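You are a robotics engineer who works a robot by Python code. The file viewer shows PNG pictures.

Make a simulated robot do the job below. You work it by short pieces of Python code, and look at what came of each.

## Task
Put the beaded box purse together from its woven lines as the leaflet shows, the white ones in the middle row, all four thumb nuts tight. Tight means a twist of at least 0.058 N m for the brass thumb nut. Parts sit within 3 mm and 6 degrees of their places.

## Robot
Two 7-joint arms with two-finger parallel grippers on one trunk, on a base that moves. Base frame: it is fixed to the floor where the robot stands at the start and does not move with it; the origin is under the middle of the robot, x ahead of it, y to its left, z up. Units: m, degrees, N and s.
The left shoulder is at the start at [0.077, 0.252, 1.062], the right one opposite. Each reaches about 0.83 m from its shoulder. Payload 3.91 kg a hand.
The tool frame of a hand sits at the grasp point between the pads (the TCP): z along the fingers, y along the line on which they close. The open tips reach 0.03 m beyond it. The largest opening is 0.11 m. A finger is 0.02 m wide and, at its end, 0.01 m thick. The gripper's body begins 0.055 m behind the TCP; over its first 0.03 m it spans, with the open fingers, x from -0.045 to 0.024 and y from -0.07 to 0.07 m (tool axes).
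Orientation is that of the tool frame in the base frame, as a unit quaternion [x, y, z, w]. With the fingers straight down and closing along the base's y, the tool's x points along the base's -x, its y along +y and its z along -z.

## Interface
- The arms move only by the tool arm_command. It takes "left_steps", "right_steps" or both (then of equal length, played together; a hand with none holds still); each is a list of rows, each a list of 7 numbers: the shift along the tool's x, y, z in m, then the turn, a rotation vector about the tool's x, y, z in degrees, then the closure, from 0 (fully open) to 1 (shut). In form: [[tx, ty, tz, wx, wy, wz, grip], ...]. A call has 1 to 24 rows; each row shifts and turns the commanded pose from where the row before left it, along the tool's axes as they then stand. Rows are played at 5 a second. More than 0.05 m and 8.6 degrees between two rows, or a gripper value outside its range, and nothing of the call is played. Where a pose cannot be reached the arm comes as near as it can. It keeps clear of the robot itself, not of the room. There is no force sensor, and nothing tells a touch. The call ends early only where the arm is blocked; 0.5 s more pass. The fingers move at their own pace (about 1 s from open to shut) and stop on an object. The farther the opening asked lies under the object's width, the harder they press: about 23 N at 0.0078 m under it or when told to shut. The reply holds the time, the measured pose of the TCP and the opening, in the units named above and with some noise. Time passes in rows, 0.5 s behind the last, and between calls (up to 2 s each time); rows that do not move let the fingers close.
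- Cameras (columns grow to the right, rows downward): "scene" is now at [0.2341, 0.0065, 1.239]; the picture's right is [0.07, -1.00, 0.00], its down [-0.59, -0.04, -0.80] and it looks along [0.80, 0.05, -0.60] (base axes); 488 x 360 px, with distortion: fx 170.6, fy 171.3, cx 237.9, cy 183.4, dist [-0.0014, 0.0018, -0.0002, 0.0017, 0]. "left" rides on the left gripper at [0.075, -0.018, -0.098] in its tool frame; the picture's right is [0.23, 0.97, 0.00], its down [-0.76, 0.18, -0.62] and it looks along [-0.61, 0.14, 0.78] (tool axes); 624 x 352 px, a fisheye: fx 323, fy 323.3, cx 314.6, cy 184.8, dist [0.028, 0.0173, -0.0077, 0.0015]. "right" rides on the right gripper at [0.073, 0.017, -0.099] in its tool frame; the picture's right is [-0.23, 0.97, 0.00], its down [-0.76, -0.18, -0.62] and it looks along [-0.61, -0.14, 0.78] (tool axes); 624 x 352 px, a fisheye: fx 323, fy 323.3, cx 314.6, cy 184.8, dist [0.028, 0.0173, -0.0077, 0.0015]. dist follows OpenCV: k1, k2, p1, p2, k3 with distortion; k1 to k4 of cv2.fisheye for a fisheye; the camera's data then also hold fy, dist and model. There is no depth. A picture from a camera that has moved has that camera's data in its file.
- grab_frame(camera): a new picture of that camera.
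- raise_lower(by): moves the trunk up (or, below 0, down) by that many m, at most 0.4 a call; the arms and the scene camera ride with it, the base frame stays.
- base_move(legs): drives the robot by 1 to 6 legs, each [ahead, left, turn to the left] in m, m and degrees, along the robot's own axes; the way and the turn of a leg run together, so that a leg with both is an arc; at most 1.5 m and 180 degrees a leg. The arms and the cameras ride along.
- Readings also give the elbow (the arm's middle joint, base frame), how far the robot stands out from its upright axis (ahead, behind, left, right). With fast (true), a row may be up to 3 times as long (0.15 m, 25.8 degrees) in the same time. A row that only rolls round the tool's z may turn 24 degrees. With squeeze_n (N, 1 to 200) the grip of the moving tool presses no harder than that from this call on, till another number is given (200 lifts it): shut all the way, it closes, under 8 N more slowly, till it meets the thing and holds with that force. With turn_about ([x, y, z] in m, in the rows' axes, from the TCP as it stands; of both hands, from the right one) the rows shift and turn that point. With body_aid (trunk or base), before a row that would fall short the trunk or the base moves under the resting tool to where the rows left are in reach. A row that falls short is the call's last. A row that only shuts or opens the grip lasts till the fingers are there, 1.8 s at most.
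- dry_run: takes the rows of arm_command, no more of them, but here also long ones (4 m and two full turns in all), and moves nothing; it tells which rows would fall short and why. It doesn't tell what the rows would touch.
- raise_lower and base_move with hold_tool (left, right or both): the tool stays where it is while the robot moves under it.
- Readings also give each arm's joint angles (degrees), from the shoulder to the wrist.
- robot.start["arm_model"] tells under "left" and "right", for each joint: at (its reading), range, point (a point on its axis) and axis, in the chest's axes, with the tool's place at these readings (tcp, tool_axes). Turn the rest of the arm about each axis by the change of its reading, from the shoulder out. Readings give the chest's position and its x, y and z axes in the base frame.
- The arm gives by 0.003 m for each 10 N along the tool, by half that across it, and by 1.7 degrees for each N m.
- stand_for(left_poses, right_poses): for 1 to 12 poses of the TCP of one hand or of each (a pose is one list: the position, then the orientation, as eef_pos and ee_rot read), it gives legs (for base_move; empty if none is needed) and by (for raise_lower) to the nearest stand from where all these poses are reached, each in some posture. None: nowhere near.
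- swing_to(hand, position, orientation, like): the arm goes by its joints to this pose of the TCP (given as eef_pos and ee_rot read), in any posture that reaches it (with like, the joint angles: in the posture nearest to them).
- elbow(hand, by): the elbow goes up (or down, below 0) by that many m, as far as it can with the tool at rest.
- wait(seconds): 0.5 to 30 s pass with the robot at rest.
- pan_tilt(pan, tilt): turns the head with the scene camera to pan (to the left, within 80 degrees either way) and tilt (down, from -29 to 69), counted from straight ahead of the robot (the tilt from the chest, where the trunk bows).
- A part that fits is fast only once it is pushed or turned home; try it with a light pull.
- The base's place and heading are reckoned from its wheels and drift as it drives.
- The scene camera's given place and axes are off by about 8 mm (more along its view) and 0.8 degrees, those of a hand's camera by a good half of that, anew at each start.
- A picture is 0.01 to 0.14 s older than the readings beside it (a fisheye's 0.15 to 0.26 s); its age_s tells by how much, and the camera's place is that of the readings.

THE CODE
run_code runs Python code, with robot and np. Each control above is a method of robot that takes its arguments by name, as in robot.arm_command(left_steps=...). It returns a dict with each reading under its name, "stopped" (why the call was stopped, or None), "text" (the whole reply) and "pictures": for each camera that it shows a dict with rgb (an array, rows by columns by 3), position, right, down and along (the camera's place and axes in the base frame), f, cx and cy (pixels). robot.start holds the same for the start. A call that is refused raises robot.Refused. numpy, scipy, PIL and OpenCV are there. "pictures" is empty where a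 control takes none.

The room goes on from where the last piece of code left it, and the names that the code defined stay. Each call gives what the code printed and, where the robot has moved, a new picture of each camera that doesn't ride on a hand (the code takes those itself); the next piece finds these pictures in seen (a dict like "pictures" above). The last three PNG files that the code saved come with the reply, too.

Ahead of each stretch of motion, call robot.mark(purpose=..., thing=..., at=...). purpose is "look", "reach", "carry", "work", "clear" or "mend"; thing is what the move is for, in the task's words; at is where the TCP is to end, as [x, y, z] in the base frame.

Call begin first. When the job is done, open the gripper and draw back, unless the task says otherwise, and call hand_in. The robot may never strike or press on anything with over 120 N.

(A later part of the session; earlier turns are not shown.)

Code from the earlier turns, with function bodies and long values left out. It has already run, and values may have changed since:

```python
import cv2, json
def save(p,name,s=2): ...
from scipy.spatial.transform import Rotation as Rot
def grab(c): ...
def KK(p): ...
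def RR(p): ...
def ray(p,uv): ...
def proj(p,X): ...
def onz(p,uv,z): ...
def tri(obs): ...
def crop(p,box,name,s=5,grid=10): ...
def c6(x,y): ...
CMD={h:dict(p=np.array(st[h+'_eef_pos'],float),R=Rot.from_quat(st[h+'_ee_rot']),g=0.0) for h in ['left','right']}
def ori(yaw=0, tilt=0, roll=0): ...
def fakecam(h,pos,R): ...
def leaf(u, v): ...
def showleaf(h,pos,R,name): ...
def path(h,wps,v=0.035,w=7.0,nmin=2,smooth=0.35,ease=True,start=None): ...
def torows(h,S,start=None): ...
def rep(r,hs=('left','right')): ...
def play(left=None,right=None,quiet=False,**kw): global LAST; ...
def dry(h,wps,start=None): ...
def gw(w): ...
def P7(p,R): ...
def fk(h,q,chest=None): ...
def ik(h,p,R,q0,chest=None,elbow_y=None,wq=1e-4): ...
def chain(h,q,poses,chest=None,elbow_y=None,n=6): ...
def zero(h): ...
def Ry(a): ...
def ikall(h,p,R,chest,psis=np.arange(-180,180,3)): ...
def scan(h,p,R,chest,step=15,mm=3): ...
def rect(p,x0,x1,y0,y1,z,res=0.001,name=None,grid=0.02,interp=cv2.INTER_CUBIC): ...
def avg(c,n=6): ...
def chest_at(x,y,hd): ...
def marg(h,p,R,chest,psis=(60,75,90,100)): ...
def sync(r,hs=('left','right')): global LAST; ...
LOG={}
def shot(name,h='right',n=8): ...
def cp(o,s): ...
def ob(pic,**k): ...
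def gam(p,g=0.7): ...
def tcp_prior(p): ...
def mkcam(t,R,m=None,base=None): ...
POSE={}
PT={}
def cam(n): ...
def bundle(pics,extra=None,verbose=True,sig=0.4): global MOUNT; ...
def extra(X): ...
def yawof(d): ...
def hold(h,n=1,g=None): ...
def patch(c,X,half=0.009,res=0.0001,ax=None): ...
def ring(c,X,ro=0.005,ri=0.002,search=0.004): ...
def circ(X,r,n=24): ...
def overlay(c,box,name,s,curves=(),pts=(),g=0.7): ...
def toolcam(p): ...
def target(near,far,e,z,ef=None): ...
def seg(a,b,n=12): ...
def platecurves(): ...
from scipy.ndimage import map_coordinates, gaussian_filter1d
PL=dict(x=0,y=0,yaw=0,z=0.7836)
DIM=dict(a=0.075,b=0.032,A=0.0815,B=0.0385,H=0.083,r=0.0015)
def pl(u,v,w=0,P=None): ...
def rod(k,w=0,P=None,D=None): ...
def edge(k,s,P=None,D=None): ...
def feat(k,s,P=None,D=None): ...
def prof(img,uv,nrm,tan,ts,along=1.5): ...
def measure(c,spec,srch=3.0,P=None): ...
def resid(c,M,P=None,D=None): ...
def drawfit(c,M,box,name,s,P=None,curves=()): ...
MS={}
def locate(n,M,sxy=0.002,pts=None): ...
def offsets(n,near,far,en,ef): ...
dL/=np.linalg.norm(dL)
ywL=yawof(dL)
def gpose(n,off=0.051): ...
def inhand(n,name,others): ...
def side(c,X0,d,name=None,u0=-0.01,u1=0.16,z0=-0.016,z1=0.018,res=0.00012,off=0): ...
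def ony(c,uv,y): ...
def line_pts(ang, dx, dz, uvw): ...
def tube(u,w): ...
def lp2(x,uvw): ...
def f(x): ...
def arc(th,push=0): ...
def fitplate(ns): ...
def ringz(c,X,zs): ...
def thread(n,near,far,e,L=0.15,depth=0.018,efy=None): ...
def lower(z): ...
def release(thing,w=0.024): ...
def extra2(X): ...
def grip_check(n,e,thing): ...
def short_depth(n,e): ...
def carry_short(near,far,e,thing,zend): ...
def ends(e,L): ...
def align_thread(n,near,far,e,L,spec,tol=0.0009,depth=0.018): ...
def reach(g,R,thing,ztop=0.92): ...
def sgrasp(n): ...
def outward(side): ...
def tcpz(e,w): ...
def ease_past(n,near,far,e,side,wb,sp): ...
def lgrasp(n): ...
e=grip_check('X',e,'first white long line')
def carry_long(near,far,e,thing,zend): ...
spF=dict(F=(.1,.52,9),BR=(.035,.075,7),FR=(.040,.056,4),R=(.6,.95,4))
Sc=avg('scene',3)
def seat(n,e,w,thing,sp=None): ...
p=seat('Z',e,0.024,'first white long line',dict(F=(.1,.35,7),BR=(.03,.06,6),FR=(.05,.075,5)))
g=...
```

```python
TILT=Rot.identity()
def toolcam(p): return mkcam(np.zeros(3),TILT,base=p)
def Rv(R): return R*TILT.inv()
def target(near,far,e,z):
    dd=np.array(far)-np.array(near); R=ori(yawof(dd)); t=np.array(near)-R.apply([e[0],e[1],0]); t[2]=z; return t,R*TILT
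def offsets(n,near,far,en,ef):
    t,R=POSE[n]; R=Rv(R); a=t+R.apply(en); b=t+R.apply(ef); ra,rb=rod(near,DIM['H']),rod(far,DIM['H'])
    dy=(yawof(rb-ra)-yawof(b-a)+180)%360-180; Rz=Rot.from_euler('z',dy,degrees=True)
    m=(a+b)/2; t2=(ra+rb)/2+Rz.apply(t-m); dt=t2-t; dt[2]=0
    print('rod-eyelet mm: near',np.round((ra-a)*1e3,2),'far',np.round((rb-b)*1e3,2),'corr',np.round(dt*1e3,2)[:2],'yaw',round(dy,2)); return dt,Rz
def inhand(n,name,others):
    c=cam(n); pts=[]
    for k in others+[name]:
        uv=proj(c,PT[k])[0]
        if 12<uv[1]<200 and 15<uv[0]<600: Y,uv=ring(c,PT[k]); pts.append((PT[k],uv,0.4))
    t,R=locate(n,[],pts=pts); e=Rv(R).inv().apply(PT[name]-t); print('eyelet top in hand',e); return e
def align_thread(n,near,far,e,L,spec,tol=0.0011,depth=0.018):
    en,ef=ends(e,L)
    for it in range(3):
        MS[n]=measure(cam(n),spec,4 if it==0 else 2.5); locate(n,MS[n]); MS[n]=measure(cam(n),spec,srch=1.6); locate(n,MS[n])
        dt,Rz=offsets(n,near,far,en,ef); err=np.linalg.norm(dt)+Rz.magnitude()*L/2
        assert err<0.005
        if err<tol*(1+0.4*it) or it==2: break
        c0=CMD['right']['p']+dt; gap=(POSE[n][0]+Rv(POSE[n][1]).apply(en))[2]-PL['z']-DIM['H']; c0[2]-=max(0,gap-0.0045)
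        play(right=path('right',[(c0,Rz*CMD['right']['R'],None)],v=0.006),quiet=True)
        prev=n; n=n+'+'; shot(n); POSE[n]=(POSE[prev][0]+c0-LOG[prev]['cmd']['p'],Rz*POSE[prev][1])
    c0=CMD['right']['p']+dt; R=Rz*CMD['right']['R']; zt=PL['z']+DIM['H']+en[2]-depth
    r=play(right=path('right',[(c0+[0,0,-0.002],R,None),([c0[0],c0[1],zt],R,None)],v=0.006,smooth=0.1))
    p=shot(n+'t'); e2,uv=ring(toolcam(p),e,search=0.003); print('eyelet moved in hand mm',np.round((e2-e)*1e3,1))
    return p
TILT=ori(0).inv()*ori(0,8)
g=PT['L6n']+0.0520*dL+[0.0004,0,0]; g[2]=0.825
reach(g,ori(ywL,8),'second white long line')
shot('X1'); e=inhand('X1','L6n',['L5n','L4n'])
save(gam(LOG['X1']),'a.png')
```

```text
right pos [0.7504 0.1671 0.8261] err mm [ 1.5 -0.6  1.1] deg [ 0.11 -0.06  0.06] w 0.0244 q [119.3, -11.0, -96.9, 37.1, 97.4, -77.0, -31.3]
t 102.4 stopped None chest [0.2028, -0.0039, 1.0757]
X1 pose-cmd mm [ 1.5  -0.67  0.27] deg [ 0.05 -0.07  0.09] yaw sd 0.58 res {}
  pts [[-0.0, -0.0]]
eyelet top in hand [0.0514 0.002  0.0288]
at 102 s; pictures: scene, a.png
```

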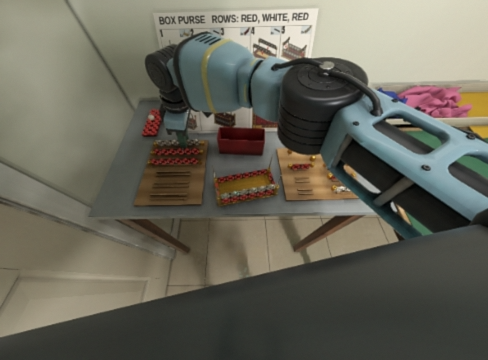

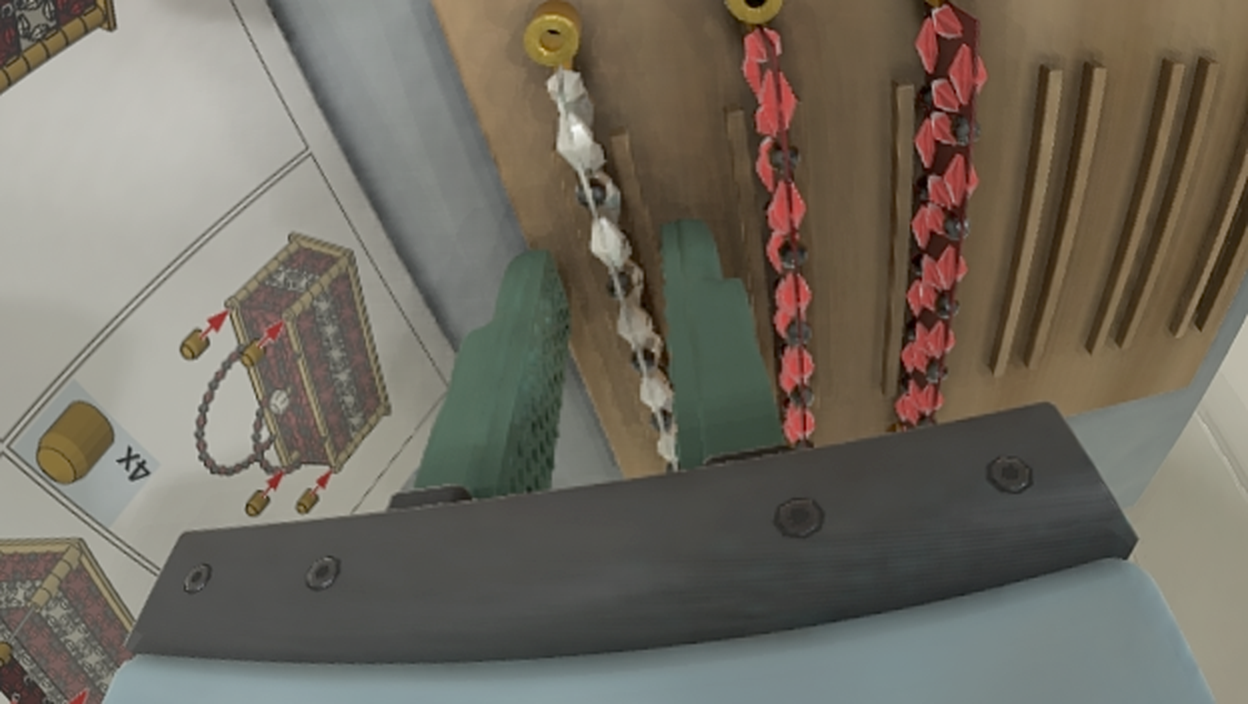

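```python
play(right=path('right',[(CMD['right']['p']+[-0.0022,0.001,0],None,gw(0.018))],v=0.006))
e=grip_check('X2',e*[1,0,1],'second white long line')
carry_long('BR','BL',e,'second white long line',0.849)
p=shot('Y2'); e2,uv=ring(toolcam(p),e,search=0.003); print(e2-e)
spB=dict(B=(.14,.5,10),FL=(.055,.075,4),L=(.15,.6,4))
drawfit(cam('Y2'),[],(230,0,470,230),'a.png',5)
```

```text
right pos [0.7473 0.1697 0.8257] err mm [0.6 1.  0.7] deg [ 0.11 -0.06  0.06] w 0.0182 q [119.4, -10.5, -96.8, 38.8, 97.1, -76.8, -30.1]
t 103.1 stopped None chest [0.2028, -0.0038, 1.0758]
open: eyelet in hand [ 0.0528 -0.0008  0.0288]
width 0.0064
right pos [0.7458 0.169  0.8437] err mm [-0.9  0.3  0.7] deg [ 0.11 -0.06  0.06] w 0.0064 q [120.9, -9.8, -95.8, 40.3, 97.2, -78.3, -29.2]
t 105.4 stopped None chest [0.2028, -0.0039, 1.0758]
shut [ 0.0531 -0.0004  0.0288] lifted [ 0.0531 -0.0004  0.0288] shift px [0. 0.] iou 0.16
right pos [ 0.6176 -0.0284  0.9213] err mm [-2.   1.6  2.9] deg [-0.04  0.12 -0.29] w 0.0064 q [132.0, 34.4, -93.5, 111.0, 100.3, -81.3, -14.2]
t 108.5 stopped None chest [0.202, -0.0013, 1.0726]
[0. 0. 0.]
at 108 s; pictures: scene, a.png
```

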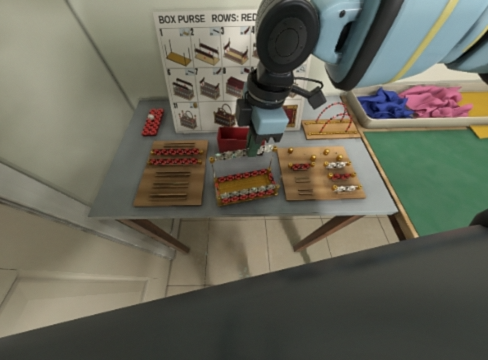

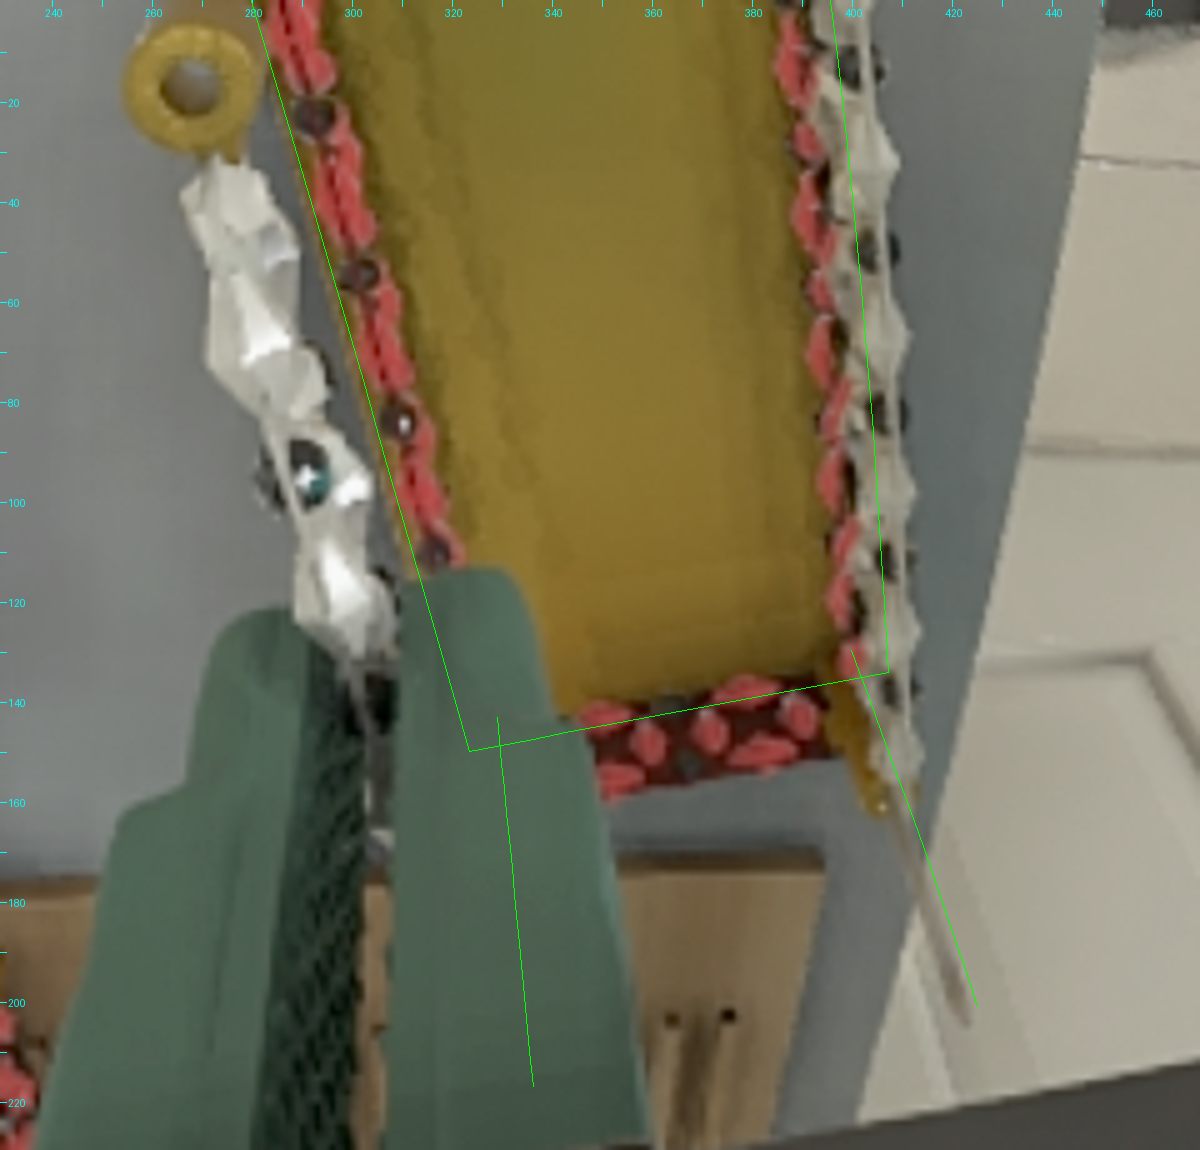

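```python
def blob(c,X,rad=0.003,srch=3):
    # centre of a dark bead near its predicted place
    uv=proj(c,X)[0]; d=np.linalg.norm(X-c['position']); rp=rad/d*323
    img=c['rgb'].astype(np.float32); f=img[...,0]  # beads are dark in red against red, white and gold
    s=5; n=int((rp+srch+2.5)*s); g=np.arange(-n,n+1)/s
    P=cv2.remap(f,(uv[0]+g[None,:]+0*g[:,None]).astype(np.float32),(uv[1]+g[:,None]+0*g[None,:]).astype(np.float32),cv2.INTER_LINEAR)
    m=int((rp+2)*s); t=np.arange(-m,m+1)/s; r=np.hypot(t[:,None],t[None,:]); T=((r-rp)*np.exp(-(r-rp)**2/(2*0.8**2))).astype(np.float32); T-=T.mean()
    M=cv2.matchTemplate(P,T,cv2.TM_CCORR); i,j=np.unravel_index(M.argmax(),M.shape)
    return uv+[g[j+m],g[i+m]]
c=cam('Y2')
for u in (-.046,-.023,0,.023,.046): print(u,proj(c,pl(u,.032,.0205)),blob(c,pl(u,.032,.0205),srch=5))
print(proj(c,pl(.075,0,.0205)),proj(c,pl(.075,0,.0035)),proj(c,rod('FL',0.0838)))
crop(gam(c),(340,125,440,215),'a.png',10)
```

```text
-0.046 [[292.0064  19.2097]] [292.4064  22.6097]
-0.023 [[301.0946  51.153 ]] [301.0946  54.553 ]
0 [[309.3204  80.5237]] [309.1204  83.7237]
0.023 [[316.6928 107.233 ]] [316.0928 110.033 ]
0.046 [[323.2562 131.3308]] [319.0562 134.5308]
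[[367.9289 151.1397]] [[364.9794 138.6129]] [[425.322  201.5994]]
at 108 s; pictures: a.png
```

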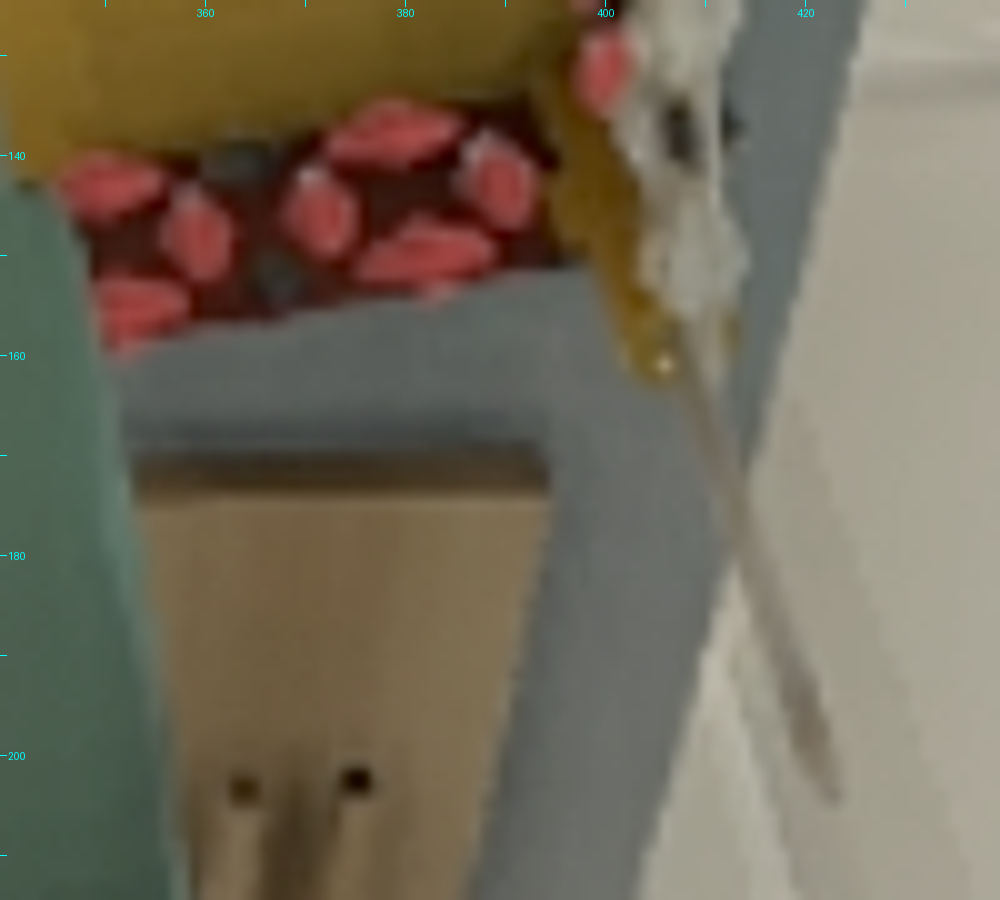

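```python
def register(n,spec,beads=(),extra_pts=(),first=True):
    for s_ in ((4.5,1.8) if first else (2.5,1.6)):
        c=cam(n); pts=[(pl(*b),blob(c,pl(*b),srch=s_+0.5),0.8) for b in beads]+list(extra_pts)
        MS[n]=measure(c,spec,s_); locate(n,MS[n],pts=pts or None)
def align_thread(n,near,far,e,L,spec,tol=0.0011,depth=0.018,beads=(),extra_pts=()):
    en,ef=ends(e,L)
    for it in range(3):
        register(n,spec,beads,extra_pts if it==0 else (),it==0)
        dt,Rz=offsets(n,near,far,en,ef); err=np.linalg.norm(dt)+Rz.magnitude()*L/2
        assert err<0.005
        if err<tol*(1+0.3*it) or it==2: break
        c0=CMD['right']['p']+dt; gap=(POSE[n][0]+Rv(POSE[n][1]).apply(en))[2]-PL['z']-DIM['H']; c0[2]-=max(0,gap-0.0045)
        play(right=path('right',[(c0,Rz*CMD['right']['R'],None)],v=0.006),quiet=True)
        prev=n; n=n+'+'; shot(n); POSE[n]=(POSE[prev][0]+c0-LOG[prev]['cmd']['p'],Rz*POSE[prev][1])
    c0=CMD['right']['p']+dt; R=Rz*CMD['right']['R']; zt=PL['z']+DIM['H']+en[2]-depth
    r=play(right=path('right',[(c0+[0,0,-0.002],R,None),([c0[0],c0[1],zt],R,None)],v=0.006,smooth=0.1))
    p=shot(n+'t'); e2,uv=ring(toolcam(p),e,search=0.003); print('eyelet moved in hand mm',np.round((e2-e)*1e3,1))
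    return p
PL['y']+=0.002
spB=dict(B=(.2,.55,10),FL=(.05,.075,5))
bB=[(u,.032,.0205) for u in (-.046,-.023,0)]
register('Y2',spB,bB,[(rod('FL',0.0838),np.array([423.1,204.6]),0.6)]); offsets('Y2','BR','BL',*ends(e,0.15))
drawfit(cam('Y2'),MS['Y2'],(250,0,450,220),'a.png',5)
```

```text
Y2 pose-cmd mm [-1.72  0.14  1.5 ] deg [-0.05  0.13  0.29] yaw sd 0.12 res {'B': (0.06, 9), 'FL': (-0.03, 5)}
  pts [[-1.0, 0.3], [-0.8, 0.3], [-0.8, 0.1], [-0.3, 0.1]]
Y2 pose-cmd mm [-1.68  0.2   1.48] deg [-0.05  0.13  0.32] yaw sd 0.11 res {'B': (0.08, 10), 'FL': (-0.01, 5)}
  pts [[-1.0, 0.3], [-0.8, 0.1], [-0.8, 0.2], [-0.3, 0.1]]
rod-eyelet mm: near [  1.49   1.71 -12.51] far [  2.9    1.97 -12.45] corr [1.99 1.8 ] yaw -0.55
at 108 s; pictures: a.png
```

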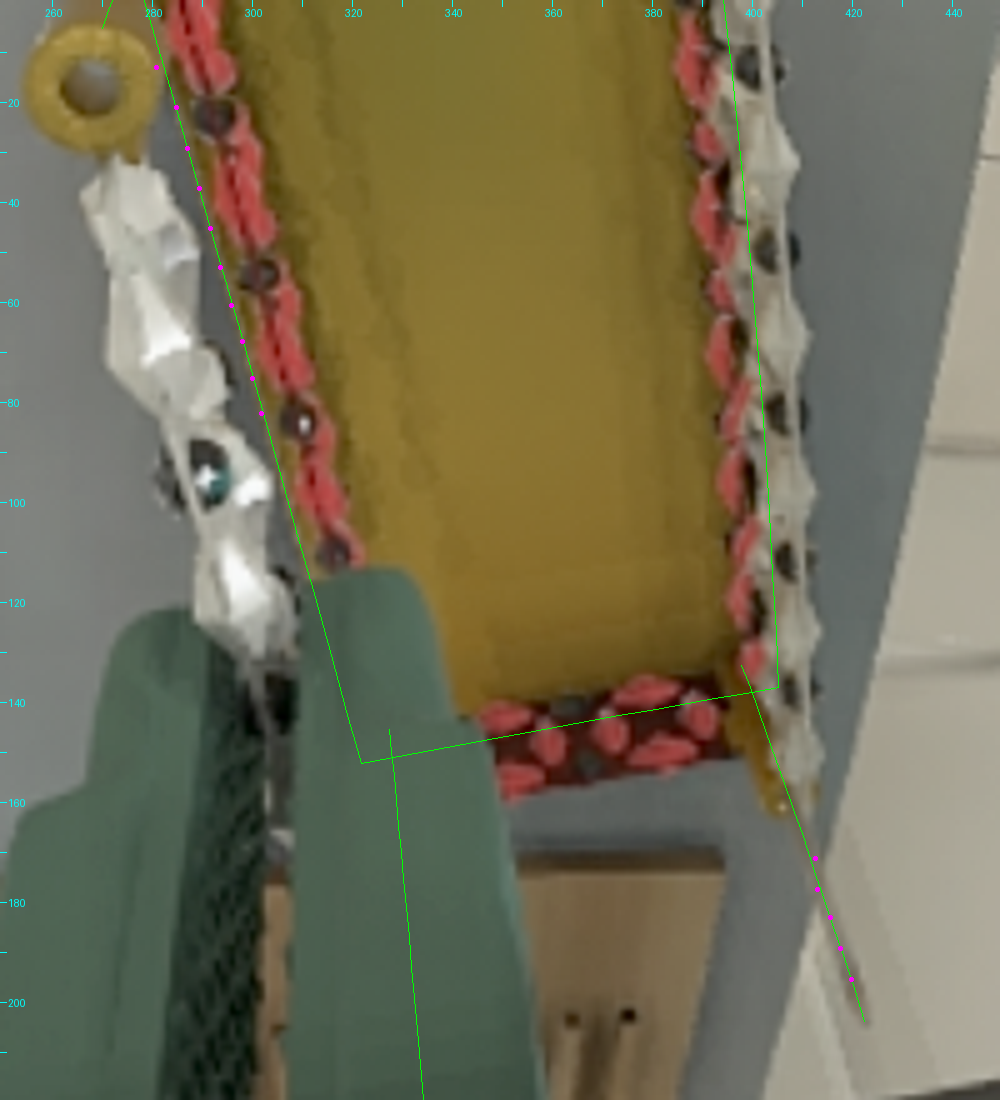

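```python
p=align_thread('Y2','BR','BL',e,0.15,spB,beads=bB,extra_pts=[(rod('FL',0.0838),np.array([423.1,204.6]),0.6)])
crop(gam(p),(230,0,400,180),'a.png',5); Sc=avg('scene',3); crop(gam(Sc),(195,135,305,215),'b.png',8)
```

```text
Y2 pose-cmd mm [-1.76  0.12  1.53] deg [-0.05  0.13  0.31] yaw sd 0.12 res {'B': (0.09, 10), 'FL': (-0.0, 5)}
  pts [[-1.1, 0.5], [-0.9, 0.3], [-0.9, 0.1], [-0.5, 0.1]]
Y2 pose-cmd mm [-1.67  0.17  1.49] deg [-0.05  0.14  0.33] yaw sd 0.11 res {'B': (0.15, 10), 'FL': (-0.01, 5)}
  pts [[-0.9, 0.3], [-0.9, 0.1], [-0.9, 0.2], [-0.4, 0.1]]
rod-eyelet mm: near [  1.47   1.73 -12.51] far [  2.9    2.   -12.45] corr [1.98 1.83] yaw -0.56
Y2+ pose-cmd mm [-1.22 -0.32  1.55] deg [-0.07  0.2   0.5 ] yaw sd 0.11 res {'B': (0.09, 9), 'FL': (-0.15, 5)}
  pts [[-0.9, 0.3], [-0.8, 0.1], [-0.6, 0.2]]
Y2+ pose-cmd mm [-1.17 -0.22  1.49] deg [-0.07  0.21  0.53] yaw sd 0.11 res {'B': (0.13, 10), 'FL': (-0.17, 5)}
  pts [[-1.0, 0.3], [-0.8, 0.1], [-0.6, 0.1]]
rod-eyelet mm: near [-0.63  0.38 -4.51] far [-0.11  0.48 -4.42] corr [-0.45  0.42] yaw -0.2
right pos [ 0.6192 -0.0277  0.8916] err mm [-2.   0.1  2.2] deg [-0.12  0.21  0.16] w 0.0064 q [128.9, 34.2, -95.0, 111.1, 96.7, -79.2, -13.6]
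t 110.9 stopped None chest [0.202, -0.0015, 1.0726]
eyelet moved in hand mm [0. 0. 0.]
scene pos sd mm [0. 0. 0.] img sd 0.5397397041316153
at 111 s; pictures: scene, a.png, b.png
```

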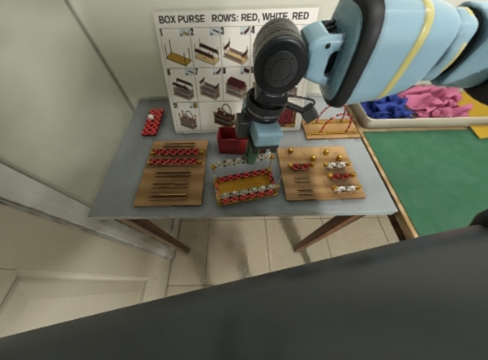

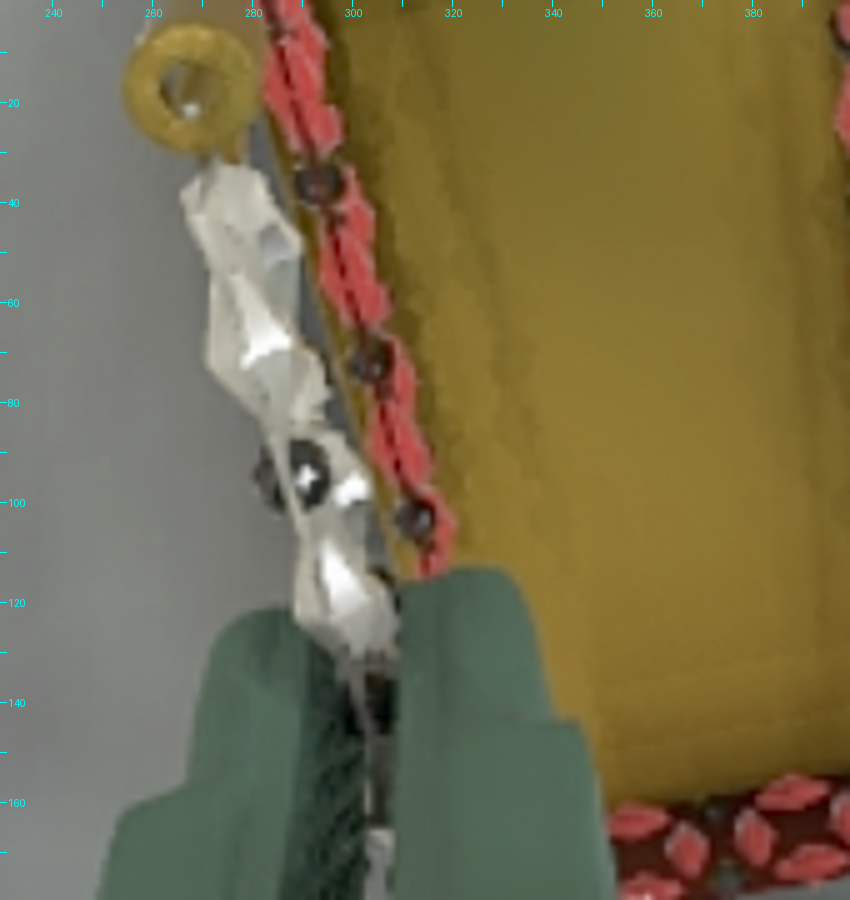

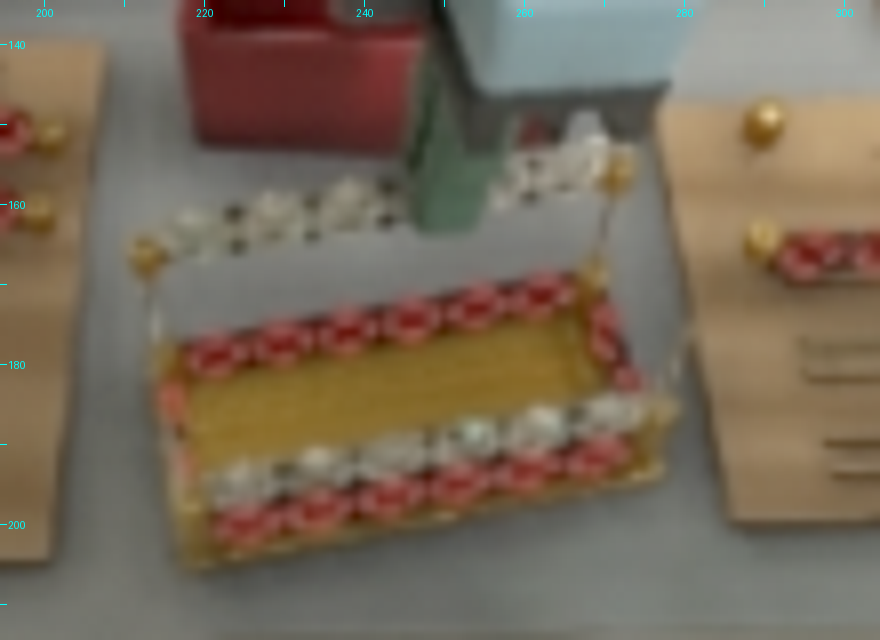

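```python
p=seat('Z2',e,0.024,'second white long line'); crop(gam(shot('Z2r')),(200,0,520,240),'a.png',4)
TILT=Rot.identity()
PT['S4r']=PT['S5r']+(PT['S1r']-PT['S2r']); PT['S4l']=PT['S5l']+(PT['S1r']-PT['S2r'])
g=sgrasp('S4r'); dry('right',[(CMD['right']['p']+[0,0,0.07],None,None),([g[0],g[1]+0.03,0.917],ori(89.55),None),([g[0],g[1],0.885],None,None),(g,None,None),([g[0],g[1],0.90],ori(78),None),([0.6,-0.08,0.92],ori(10),None)])
```

```text
right pos [ 0.6209 -0.0282  0.8512] err mm [-0.3 -0.4  2.2] deg [-0.2   0.13  0.15] w 0.0064 q [126.0, 33.9, -98.3, 110.9, 92.6, -75.4, -13.5]
t 112.3 stopped None chest [0.2019, -0.0012, 1.0707]
dz mm 1.5 eyelet moved in hand mm [0.1 0.  0. ]
every row is in reach
at 113 s; pictures: scene, a.png
```

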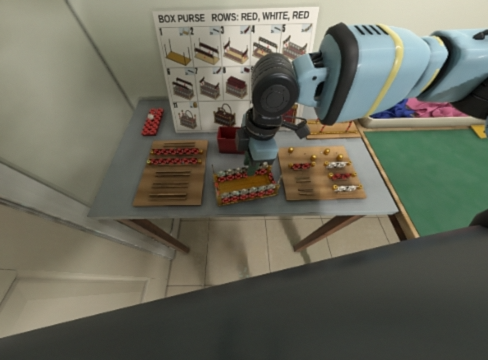

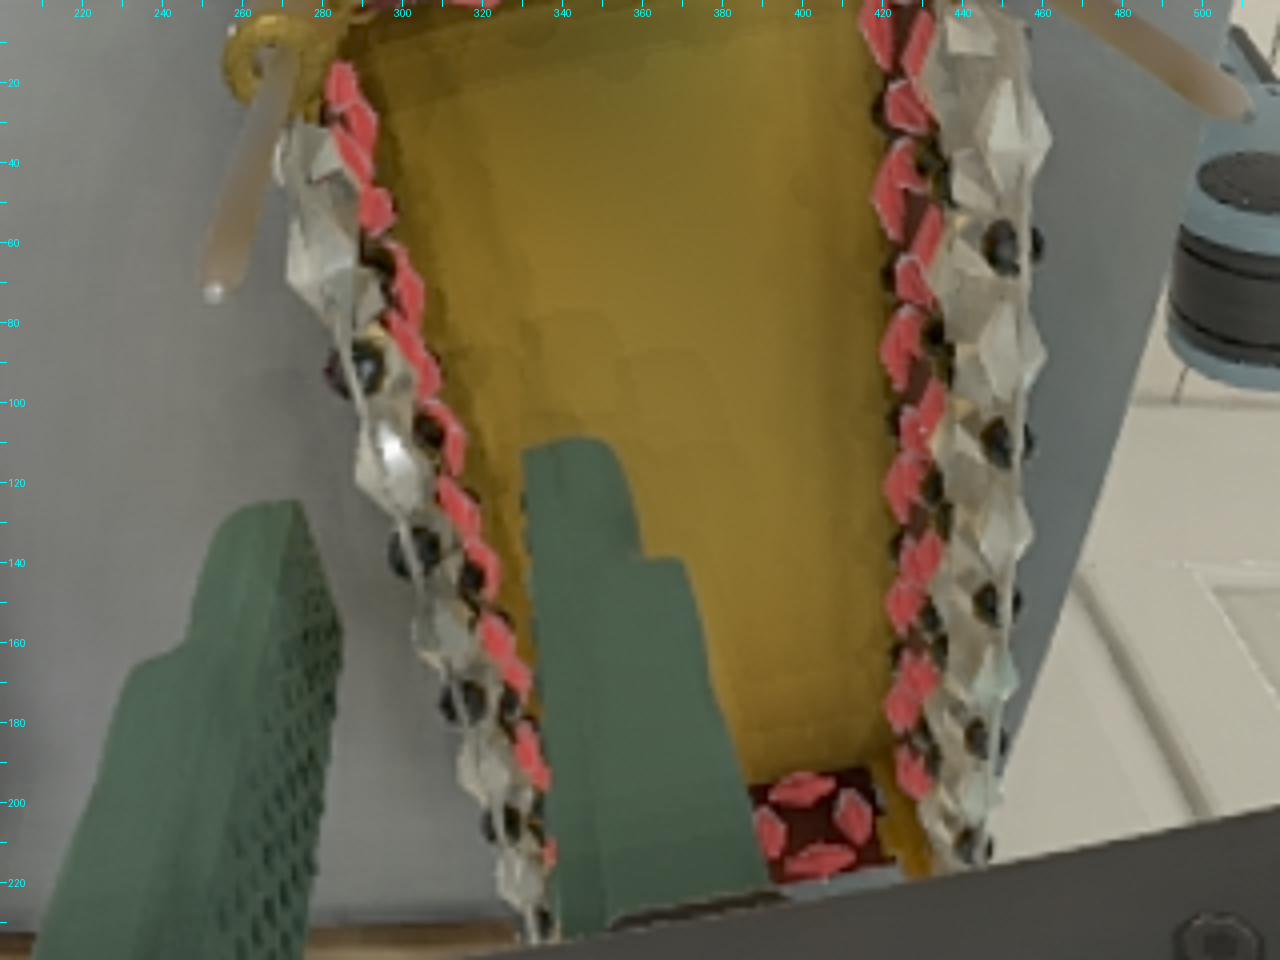

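```python
a=cp((255,0),7); print('nuts',onz(cam('R1'),[a(284,580),a(481,694),a(746,571),a(1083,738)],0.796))
def fetch_short(key,n,thing):
    reach(sgrasp(key),ori(89.55),thing)
    p=shot(n+'0'); e0,uv=ring(toolcam(p),[0.035,0,0.0155]); print('arrival',e0)
    if abs(e0[1])>0.0015:
        play(right=path('right',[(CMD['right']['p']+CMD['right']['R'].apply([e0[0]-0.035,e0[1]*0.9,0]),None,gw(0.019))],v=0.006),quiet=True)
    e=grip_check(n,[0.035,0,0.0155],thing); z=short_depth(n+'a',e); z=np.clip(0.5*(z+0.0155),0.0145,0.0168)
    tc=toolcam(LOG[n+'c']); return onz(tc,proj(tc,e)[0],z)[0]
e=fetch_short('S6r','a1','first white short line')
carry_short('FR','BR',e,'first white short line',0.848)
p=shot('a2'); e2,uv=ring(toolcam(p),e,search=0.003); print(e,e2)
specR=dict(F=(.03,.33,8),R=(.5,.9,5),FR=(.045,.07,5),BL=(.05,.078,6),FL=(.05,.078,5))
register('a2',specR); offsets('a2','FR','BR',*ends(e,0.064)); drawfit(cam('a2'),MS['a2'],(240,0,610,160),'a.png',4)
```

```text
nuts [[ 0.6667 -0.295   0.796 ]
 [ 0.6892 -0.2636  0.796 ]
 [ 0.6688 -0.2188  0.796 ]
 [ 0.7007 -0.1588  0.796 ]]
right pos [ 0.6359 -0.2701  0.8257] err mm [-1.9  0.2  1.7] deg [-0.   -0.16  0.29] w 0.0243 q [126.2, 68.9, -102.9, 118.8, 86.6, -81.1, -29.9]
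t 116.0 stopped None chest [0.2019, -0.0012, 1.0706]
arrival [ 0.0341 -0.0007  0.0155]
open: eyelet in hand [ 0.0341 -0.0007  0.0155]
width 0.0062
right pos [ 0.6361 -0.2701  0.8441] err mm [-1.7  0.2  2.1] deg [ 0.08 -0.08  0.29] w 0.0062 q [126.9, 68.9, -101.6, 118.9, 88.0, -82.9, -30.0]
t 118.5 stopped None chest [0.2008, -0.0027, 1.0751]
shut [ 0.0338 -0.0001  0.0155] lifted [ 0.0338 -0.0001  0.0155] shift px [0. 0.] iou 0.0
depth 0.015699999999999954 [ 0.0341 -0.0007  0.0155] [-0.0298 -0.001   0.0155]
right pos [ 0.6001 -0.0849  0.9053] err mm [0.4 0.7 0.1] deg [-0.02  0.23 -0.  ] w 0.0062 q [136.1, 39.9, -99.0, 119.0, 99.3, -84.9, 77.4]
t 121.4 stopped None chest [0.2019, -0.0021, 1.0684]
[ 0.0338 -0.0001  0.0156] [ 0.0337 -0.0003  0.0156]
a2 pose-cmd mm [ 0.31 -0.31  0.16] deg [0.17 0.18 1.11] yaw sd 0.09 res {'BL': (0.38, 6), 'F': (-0.01, 8), 'FL': (-0.27, 5), 'FR': (-1.03, 3), 'R': (2.15, 5)}
a2 pose-cmd mm [ 0.32 -0.7   0.45] deg [0.02 0.1  1.24] yaw sd 0.09 res {'BL': (0.4, 6), 'F': (0.01, 8), 'FL': (-0.69, 5), 'FR': (-0.23, 2), 'R': (0.15, 2)}
rod-eyelet mm: near [ -0.43   1.53 -11.5 ] far [ -0.13  -0.   -11.39] corr [-0.27  0.72] yaw -1.39
at 121 s; pictures: scene, a.png
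```

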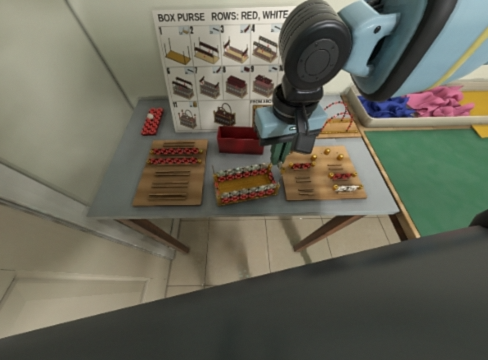

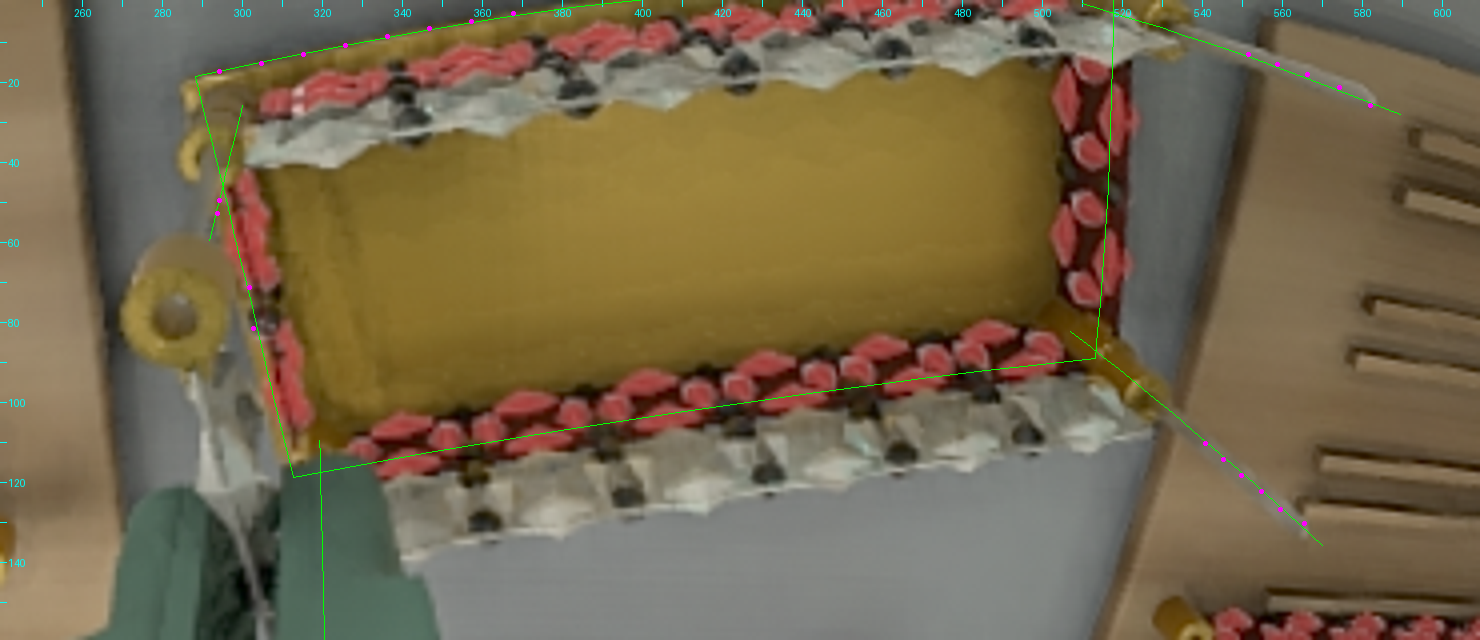

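```python
def beadlist(rowF,rowB,rowS=None):
    b=[]
    for v,row in ((-.032,rowF),(.032,rowB)):
        if row: b+=[(u,v,0.024*(row-1)+0.0205) for u in (-.046,-.023,0,.023,.046)]
    return b
FMASK=None
def visible(c,X,margin=6):
    # not behind the gripper's body, the shut fingers or the held part
    uv=proj(c,X)[0]; u,v=uv
    if not(margin<u<624-margin and margin<v<352): return False
    if v>np.interp(u,[90,300,525,600],[265,242,200,150])-margin-4: return False
    if v>105 and np.interp(v,[105,160,245],[268,248,228])-margin<u<np.interp(v,[105,145,235],[335,348,362])+margin: return False
    if v<125 and np.interp(v,[0,125],[255,285])-margin<u<np.interp(v,[0,60,125],[286,297,312])+2: return False
    return True
def coarse(n,beads,rng=0.005):
    p=LOG[n]; t0,R0_=tcp_prior(p); c=mkcam(t0,R0_,base=p); B=np.array([pl(*b) for b in beads if visible(c,pl(*b))])
    f=p['rgb'][...,0].astype(np.float32); resp=cv2.GaussianBlur(f,(0,0),6)-cv2.GaussianBlur(f,(0,0),2.2); best=(-1e9,)
    for dyw in np.arange(-2,2.01,0.5):
        for dx in np.arange(-rng,rng+1e-6,0.0005):
            for dy in np.arange(-rng,rng+1e-6,0.0005):
                X=t0+Rot.from_euler('z',-dyw,degrees=True).apply(B-t0-[dx,dy,0]); uv=proj(c,X)
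                s=map_coordinates(resp,[uv[:,1],uv[:,0]],order=1,mode='nearest').mean()-0.5*dyw**2
                if s>best[0]: best=(s,dx,dy,dyw)
    print('coarse',len(B),'beads',np.round(best,4)); POSE[n]=(t0+[best[1],best[2],0],Rot.from_euler('z',best[3],degrees=True)*R0_)
    return [b for b in beads if visible(cam(n),pl(*b))]
def register(n,spec,beads=(),extra_pts=(),first=True):
    if beads and first: beads=coarse(n,beads)
    elif beads: beads=[b for b in beads if visible(cam(n),pl(*b))]
    for s_ in (2.5,1.6):
        c=cam(n); pts=[(pl(*b),blob(c,pl(*b),srch=s_),1.2) for b in beads]+list(extra_pts)
        MS[n]=measure(c,spec,s_); locate(n,MS[n],pts=pts or None,sxy=0.004) if s_<2 else quiet(locate,n,MS[n],pts=pts or None,sxy=0.004)
import io,contextlib
def quiet(f,*a,**k):
    with contextlib.redirect_stdout(io.StringIO()): return f(*a,**k)
b2=beadlist(2,2)
register('a2',specR,b2); offsets('a2','FR','BR',*ends(e,0.064)); drawfit(cam('a2'),MS['a2'],(240,0,610,160),'a.png',4)
```

```text
coarse 10 beads [33.4898  0.001   0.003   0.5   ]
a2 pose-cmd mm [-0.79  3.12  1.13] deg [0.08 0.11 0.28] yaw sd 0.08 res {'BL': (-0.23, 6), 'F': (0.1, 8), 'FL': (0.53, 4), 'FR': (1.81, 2), 'R': (0.59, 1)}
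  pts [[-1.7, -0.5], [-1.3, -0.6], [-0.6, -0.6], [-0.1, -0.5], [0.4, -0.5], [-0.9, 0.7], [-0.4, 2.7], [-0.3, 2.5], [0.4, 2.4], [-0.1, -0.2]]
rod-eyelet mm: near [  0.79  -2.88 -12.19] far [  0.88  -3.36 -12.08] corr [ 0.84 -3.13] yaw -0.44
at 121 s; pictures: a.png
```

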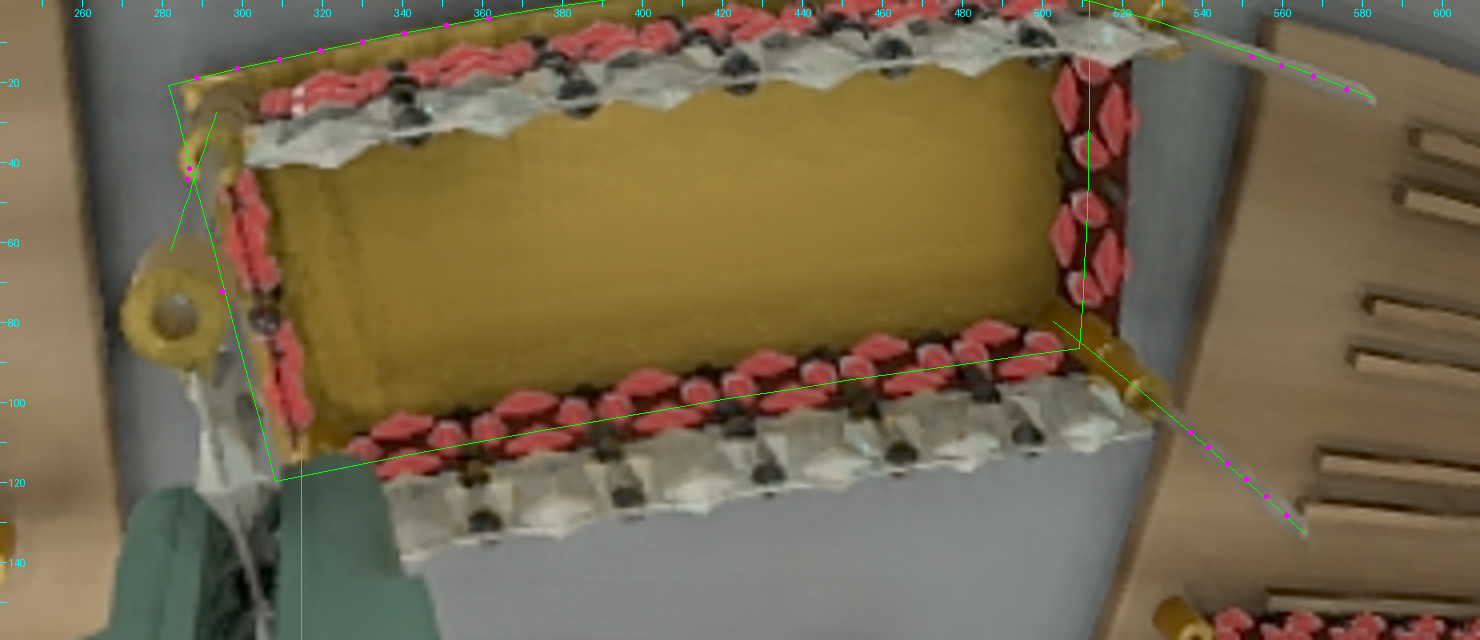

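```python
crop(gam(cam('a2'),0.6),(265,10,335,125),'a.png',10); crop(gam(cam('a2')),(500,0,600,145),'b.png',8)
```

```text
at 121 s; pictures: a.png, b.png
```

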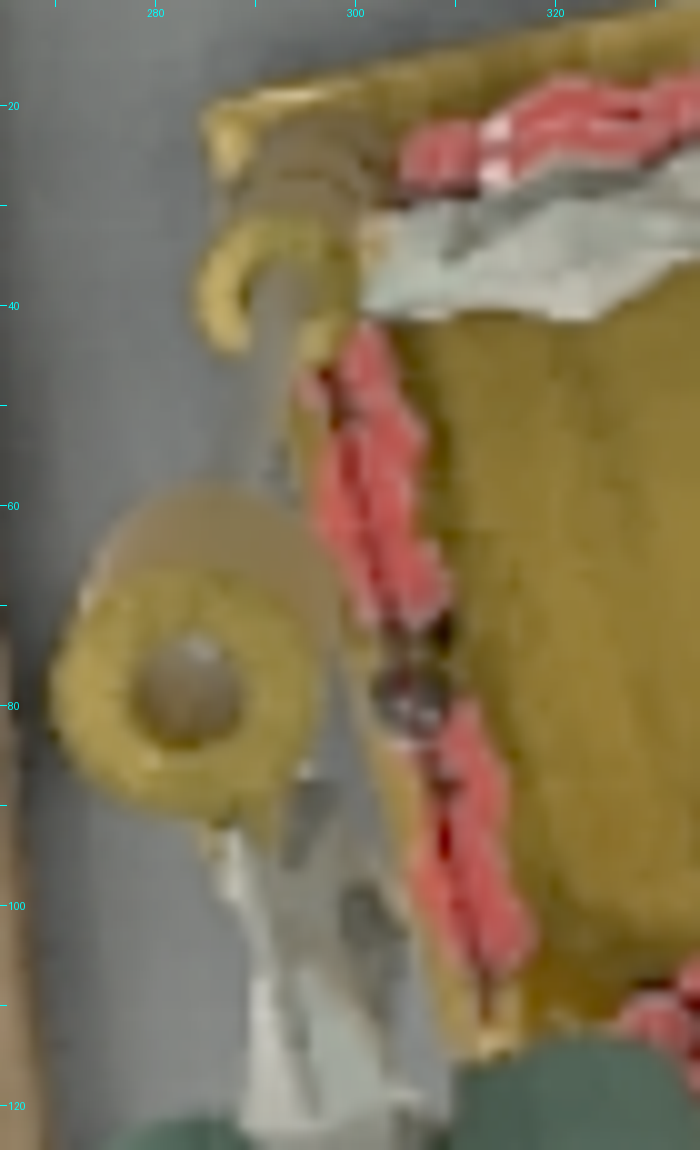

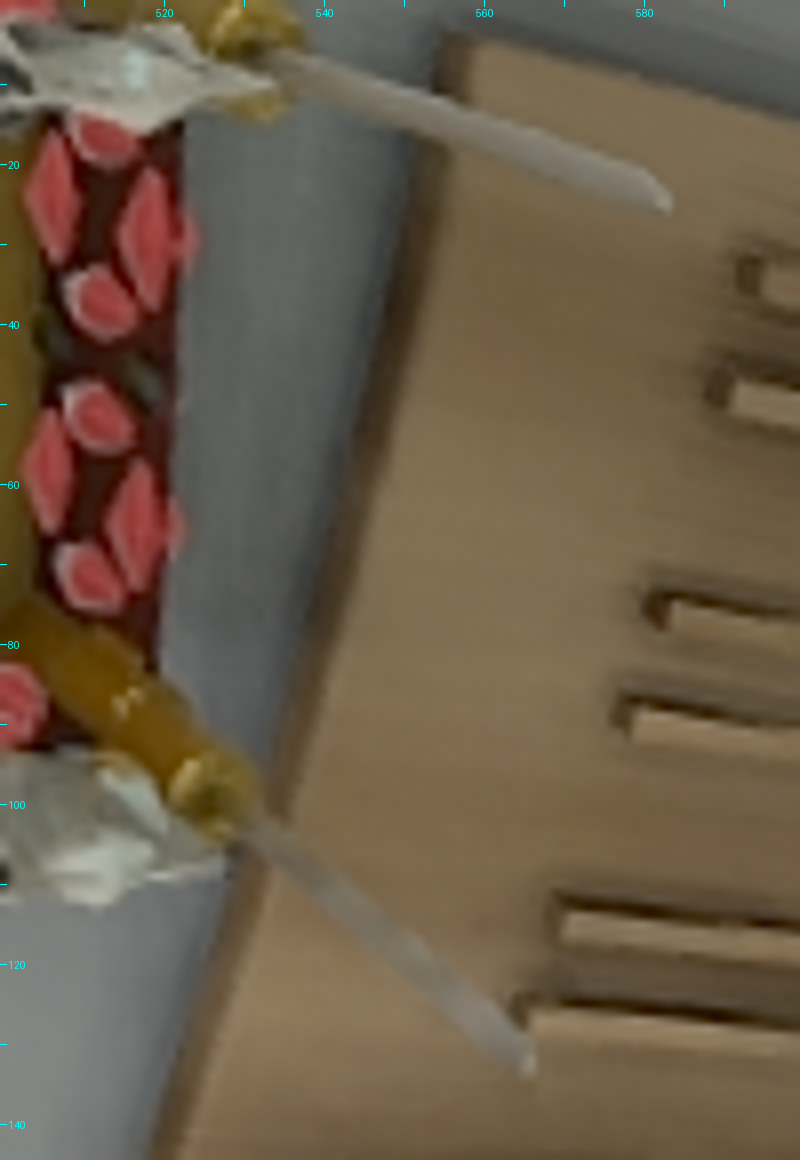

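```python
def register(n,spec,beads=(),extra_pts=(),first=True,rings=()):
    if beads and first: beads=coarse(n,beads)
    elif beads: beads=[b for b in beads if visible(cam(n),pl(*b))]
    for it,s_ in enumerate((3,2.2,1.6)):
        c=cam(n); pts=[(pl(*b),blob(c,pl(*b),srch=1.5 if it else 2.5),1.5) for b in beads]+list(extra_pts)
        pts+=[(rod(k,w),ring(c,rod(k,w),search=0.0025)[1],0.6) for k,w in rings]
        MS[n]=measure(c,spec,s_) if it else []
        if it<2: quiet(locate,n,MS[n],pts=pts or None,sxy=0.004)
        else: locate(n,MS[n],pts=pts or None,sxy=0.004)
specR=dict(F=(.03,.33,8),R=(.62,.92,5),BL=(.05,.078,6),FL=(.05,.078,5))
xp=[(pl(-DIM['A'],-DIM['B']),np.array([284.5,20.3]),0.5),(rod('FL',0.0835),np.array([583,25.5]),0.7),(rod('BL',0.0835),np.array([565.8,133.3]),0.7)]
register('a2',specR,b2[:5],xp,rings=[('FR',0.036)]); offsets('a2','FR','BR',*ends(e,0.064)); drawfit(cam('a2'),MS['a2'],(240,0,610,160),'a.png',4)
register('a2',specR,b2[:5],rings=[('FR',0.036)]); offsets('a2','FR','BR',*ends(e,0.064))
```

```text
coarse 5 beads [31.1965  0.0015  0.0035  1.    ]
a2 pose-cmd mm [-0.69  1.93  2.16] deg [0.05 0.14 0.5 ] yaw sd 0.07 res {'BL': (-0.05, 6), 'F': (-0.09, 8), 'FL': (-0.01, 5), 'R': (-0.29, 5)}
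  pts [[0.6, -0.8], [0.8, -0.8], [1.2, -0.4], [1.4, -0.2], [1.6, 0.2], [-0.6, 0.0], [0.8, -0.6], [0.6, 0.0], [-0.2, -0.5]]
rod-eyelet mm: near [  0.68  -1.55 -13.23] far [  0.82  -2.27 -13.1 ] corr [ 0.75 -1.93] yaw -0.66
coarse 5 beads [31.1965  0.0015  0.0035  1.    ]
a2 pose-cmd mm [-0.62  2.09  1.23] deg [-0.01  0.12  0.31] yaw sd 0.2 res {'F': (-0.02, 8), 'R': (-0.27, 5)}
  pts [[0.5, -0.8], [0.9, -0.8], [1.5, -0.6], [1.9, -0.4], [2.1, -0.5], [-0.6, -0.1]]
rod-eyelet mm: near [  0.62  -1.78 -12.31] far [  0.72  -2.3  -12.17] corr [ 0.67 -2.05] yaw -0.47
at 121 s; pictures: a.png
```

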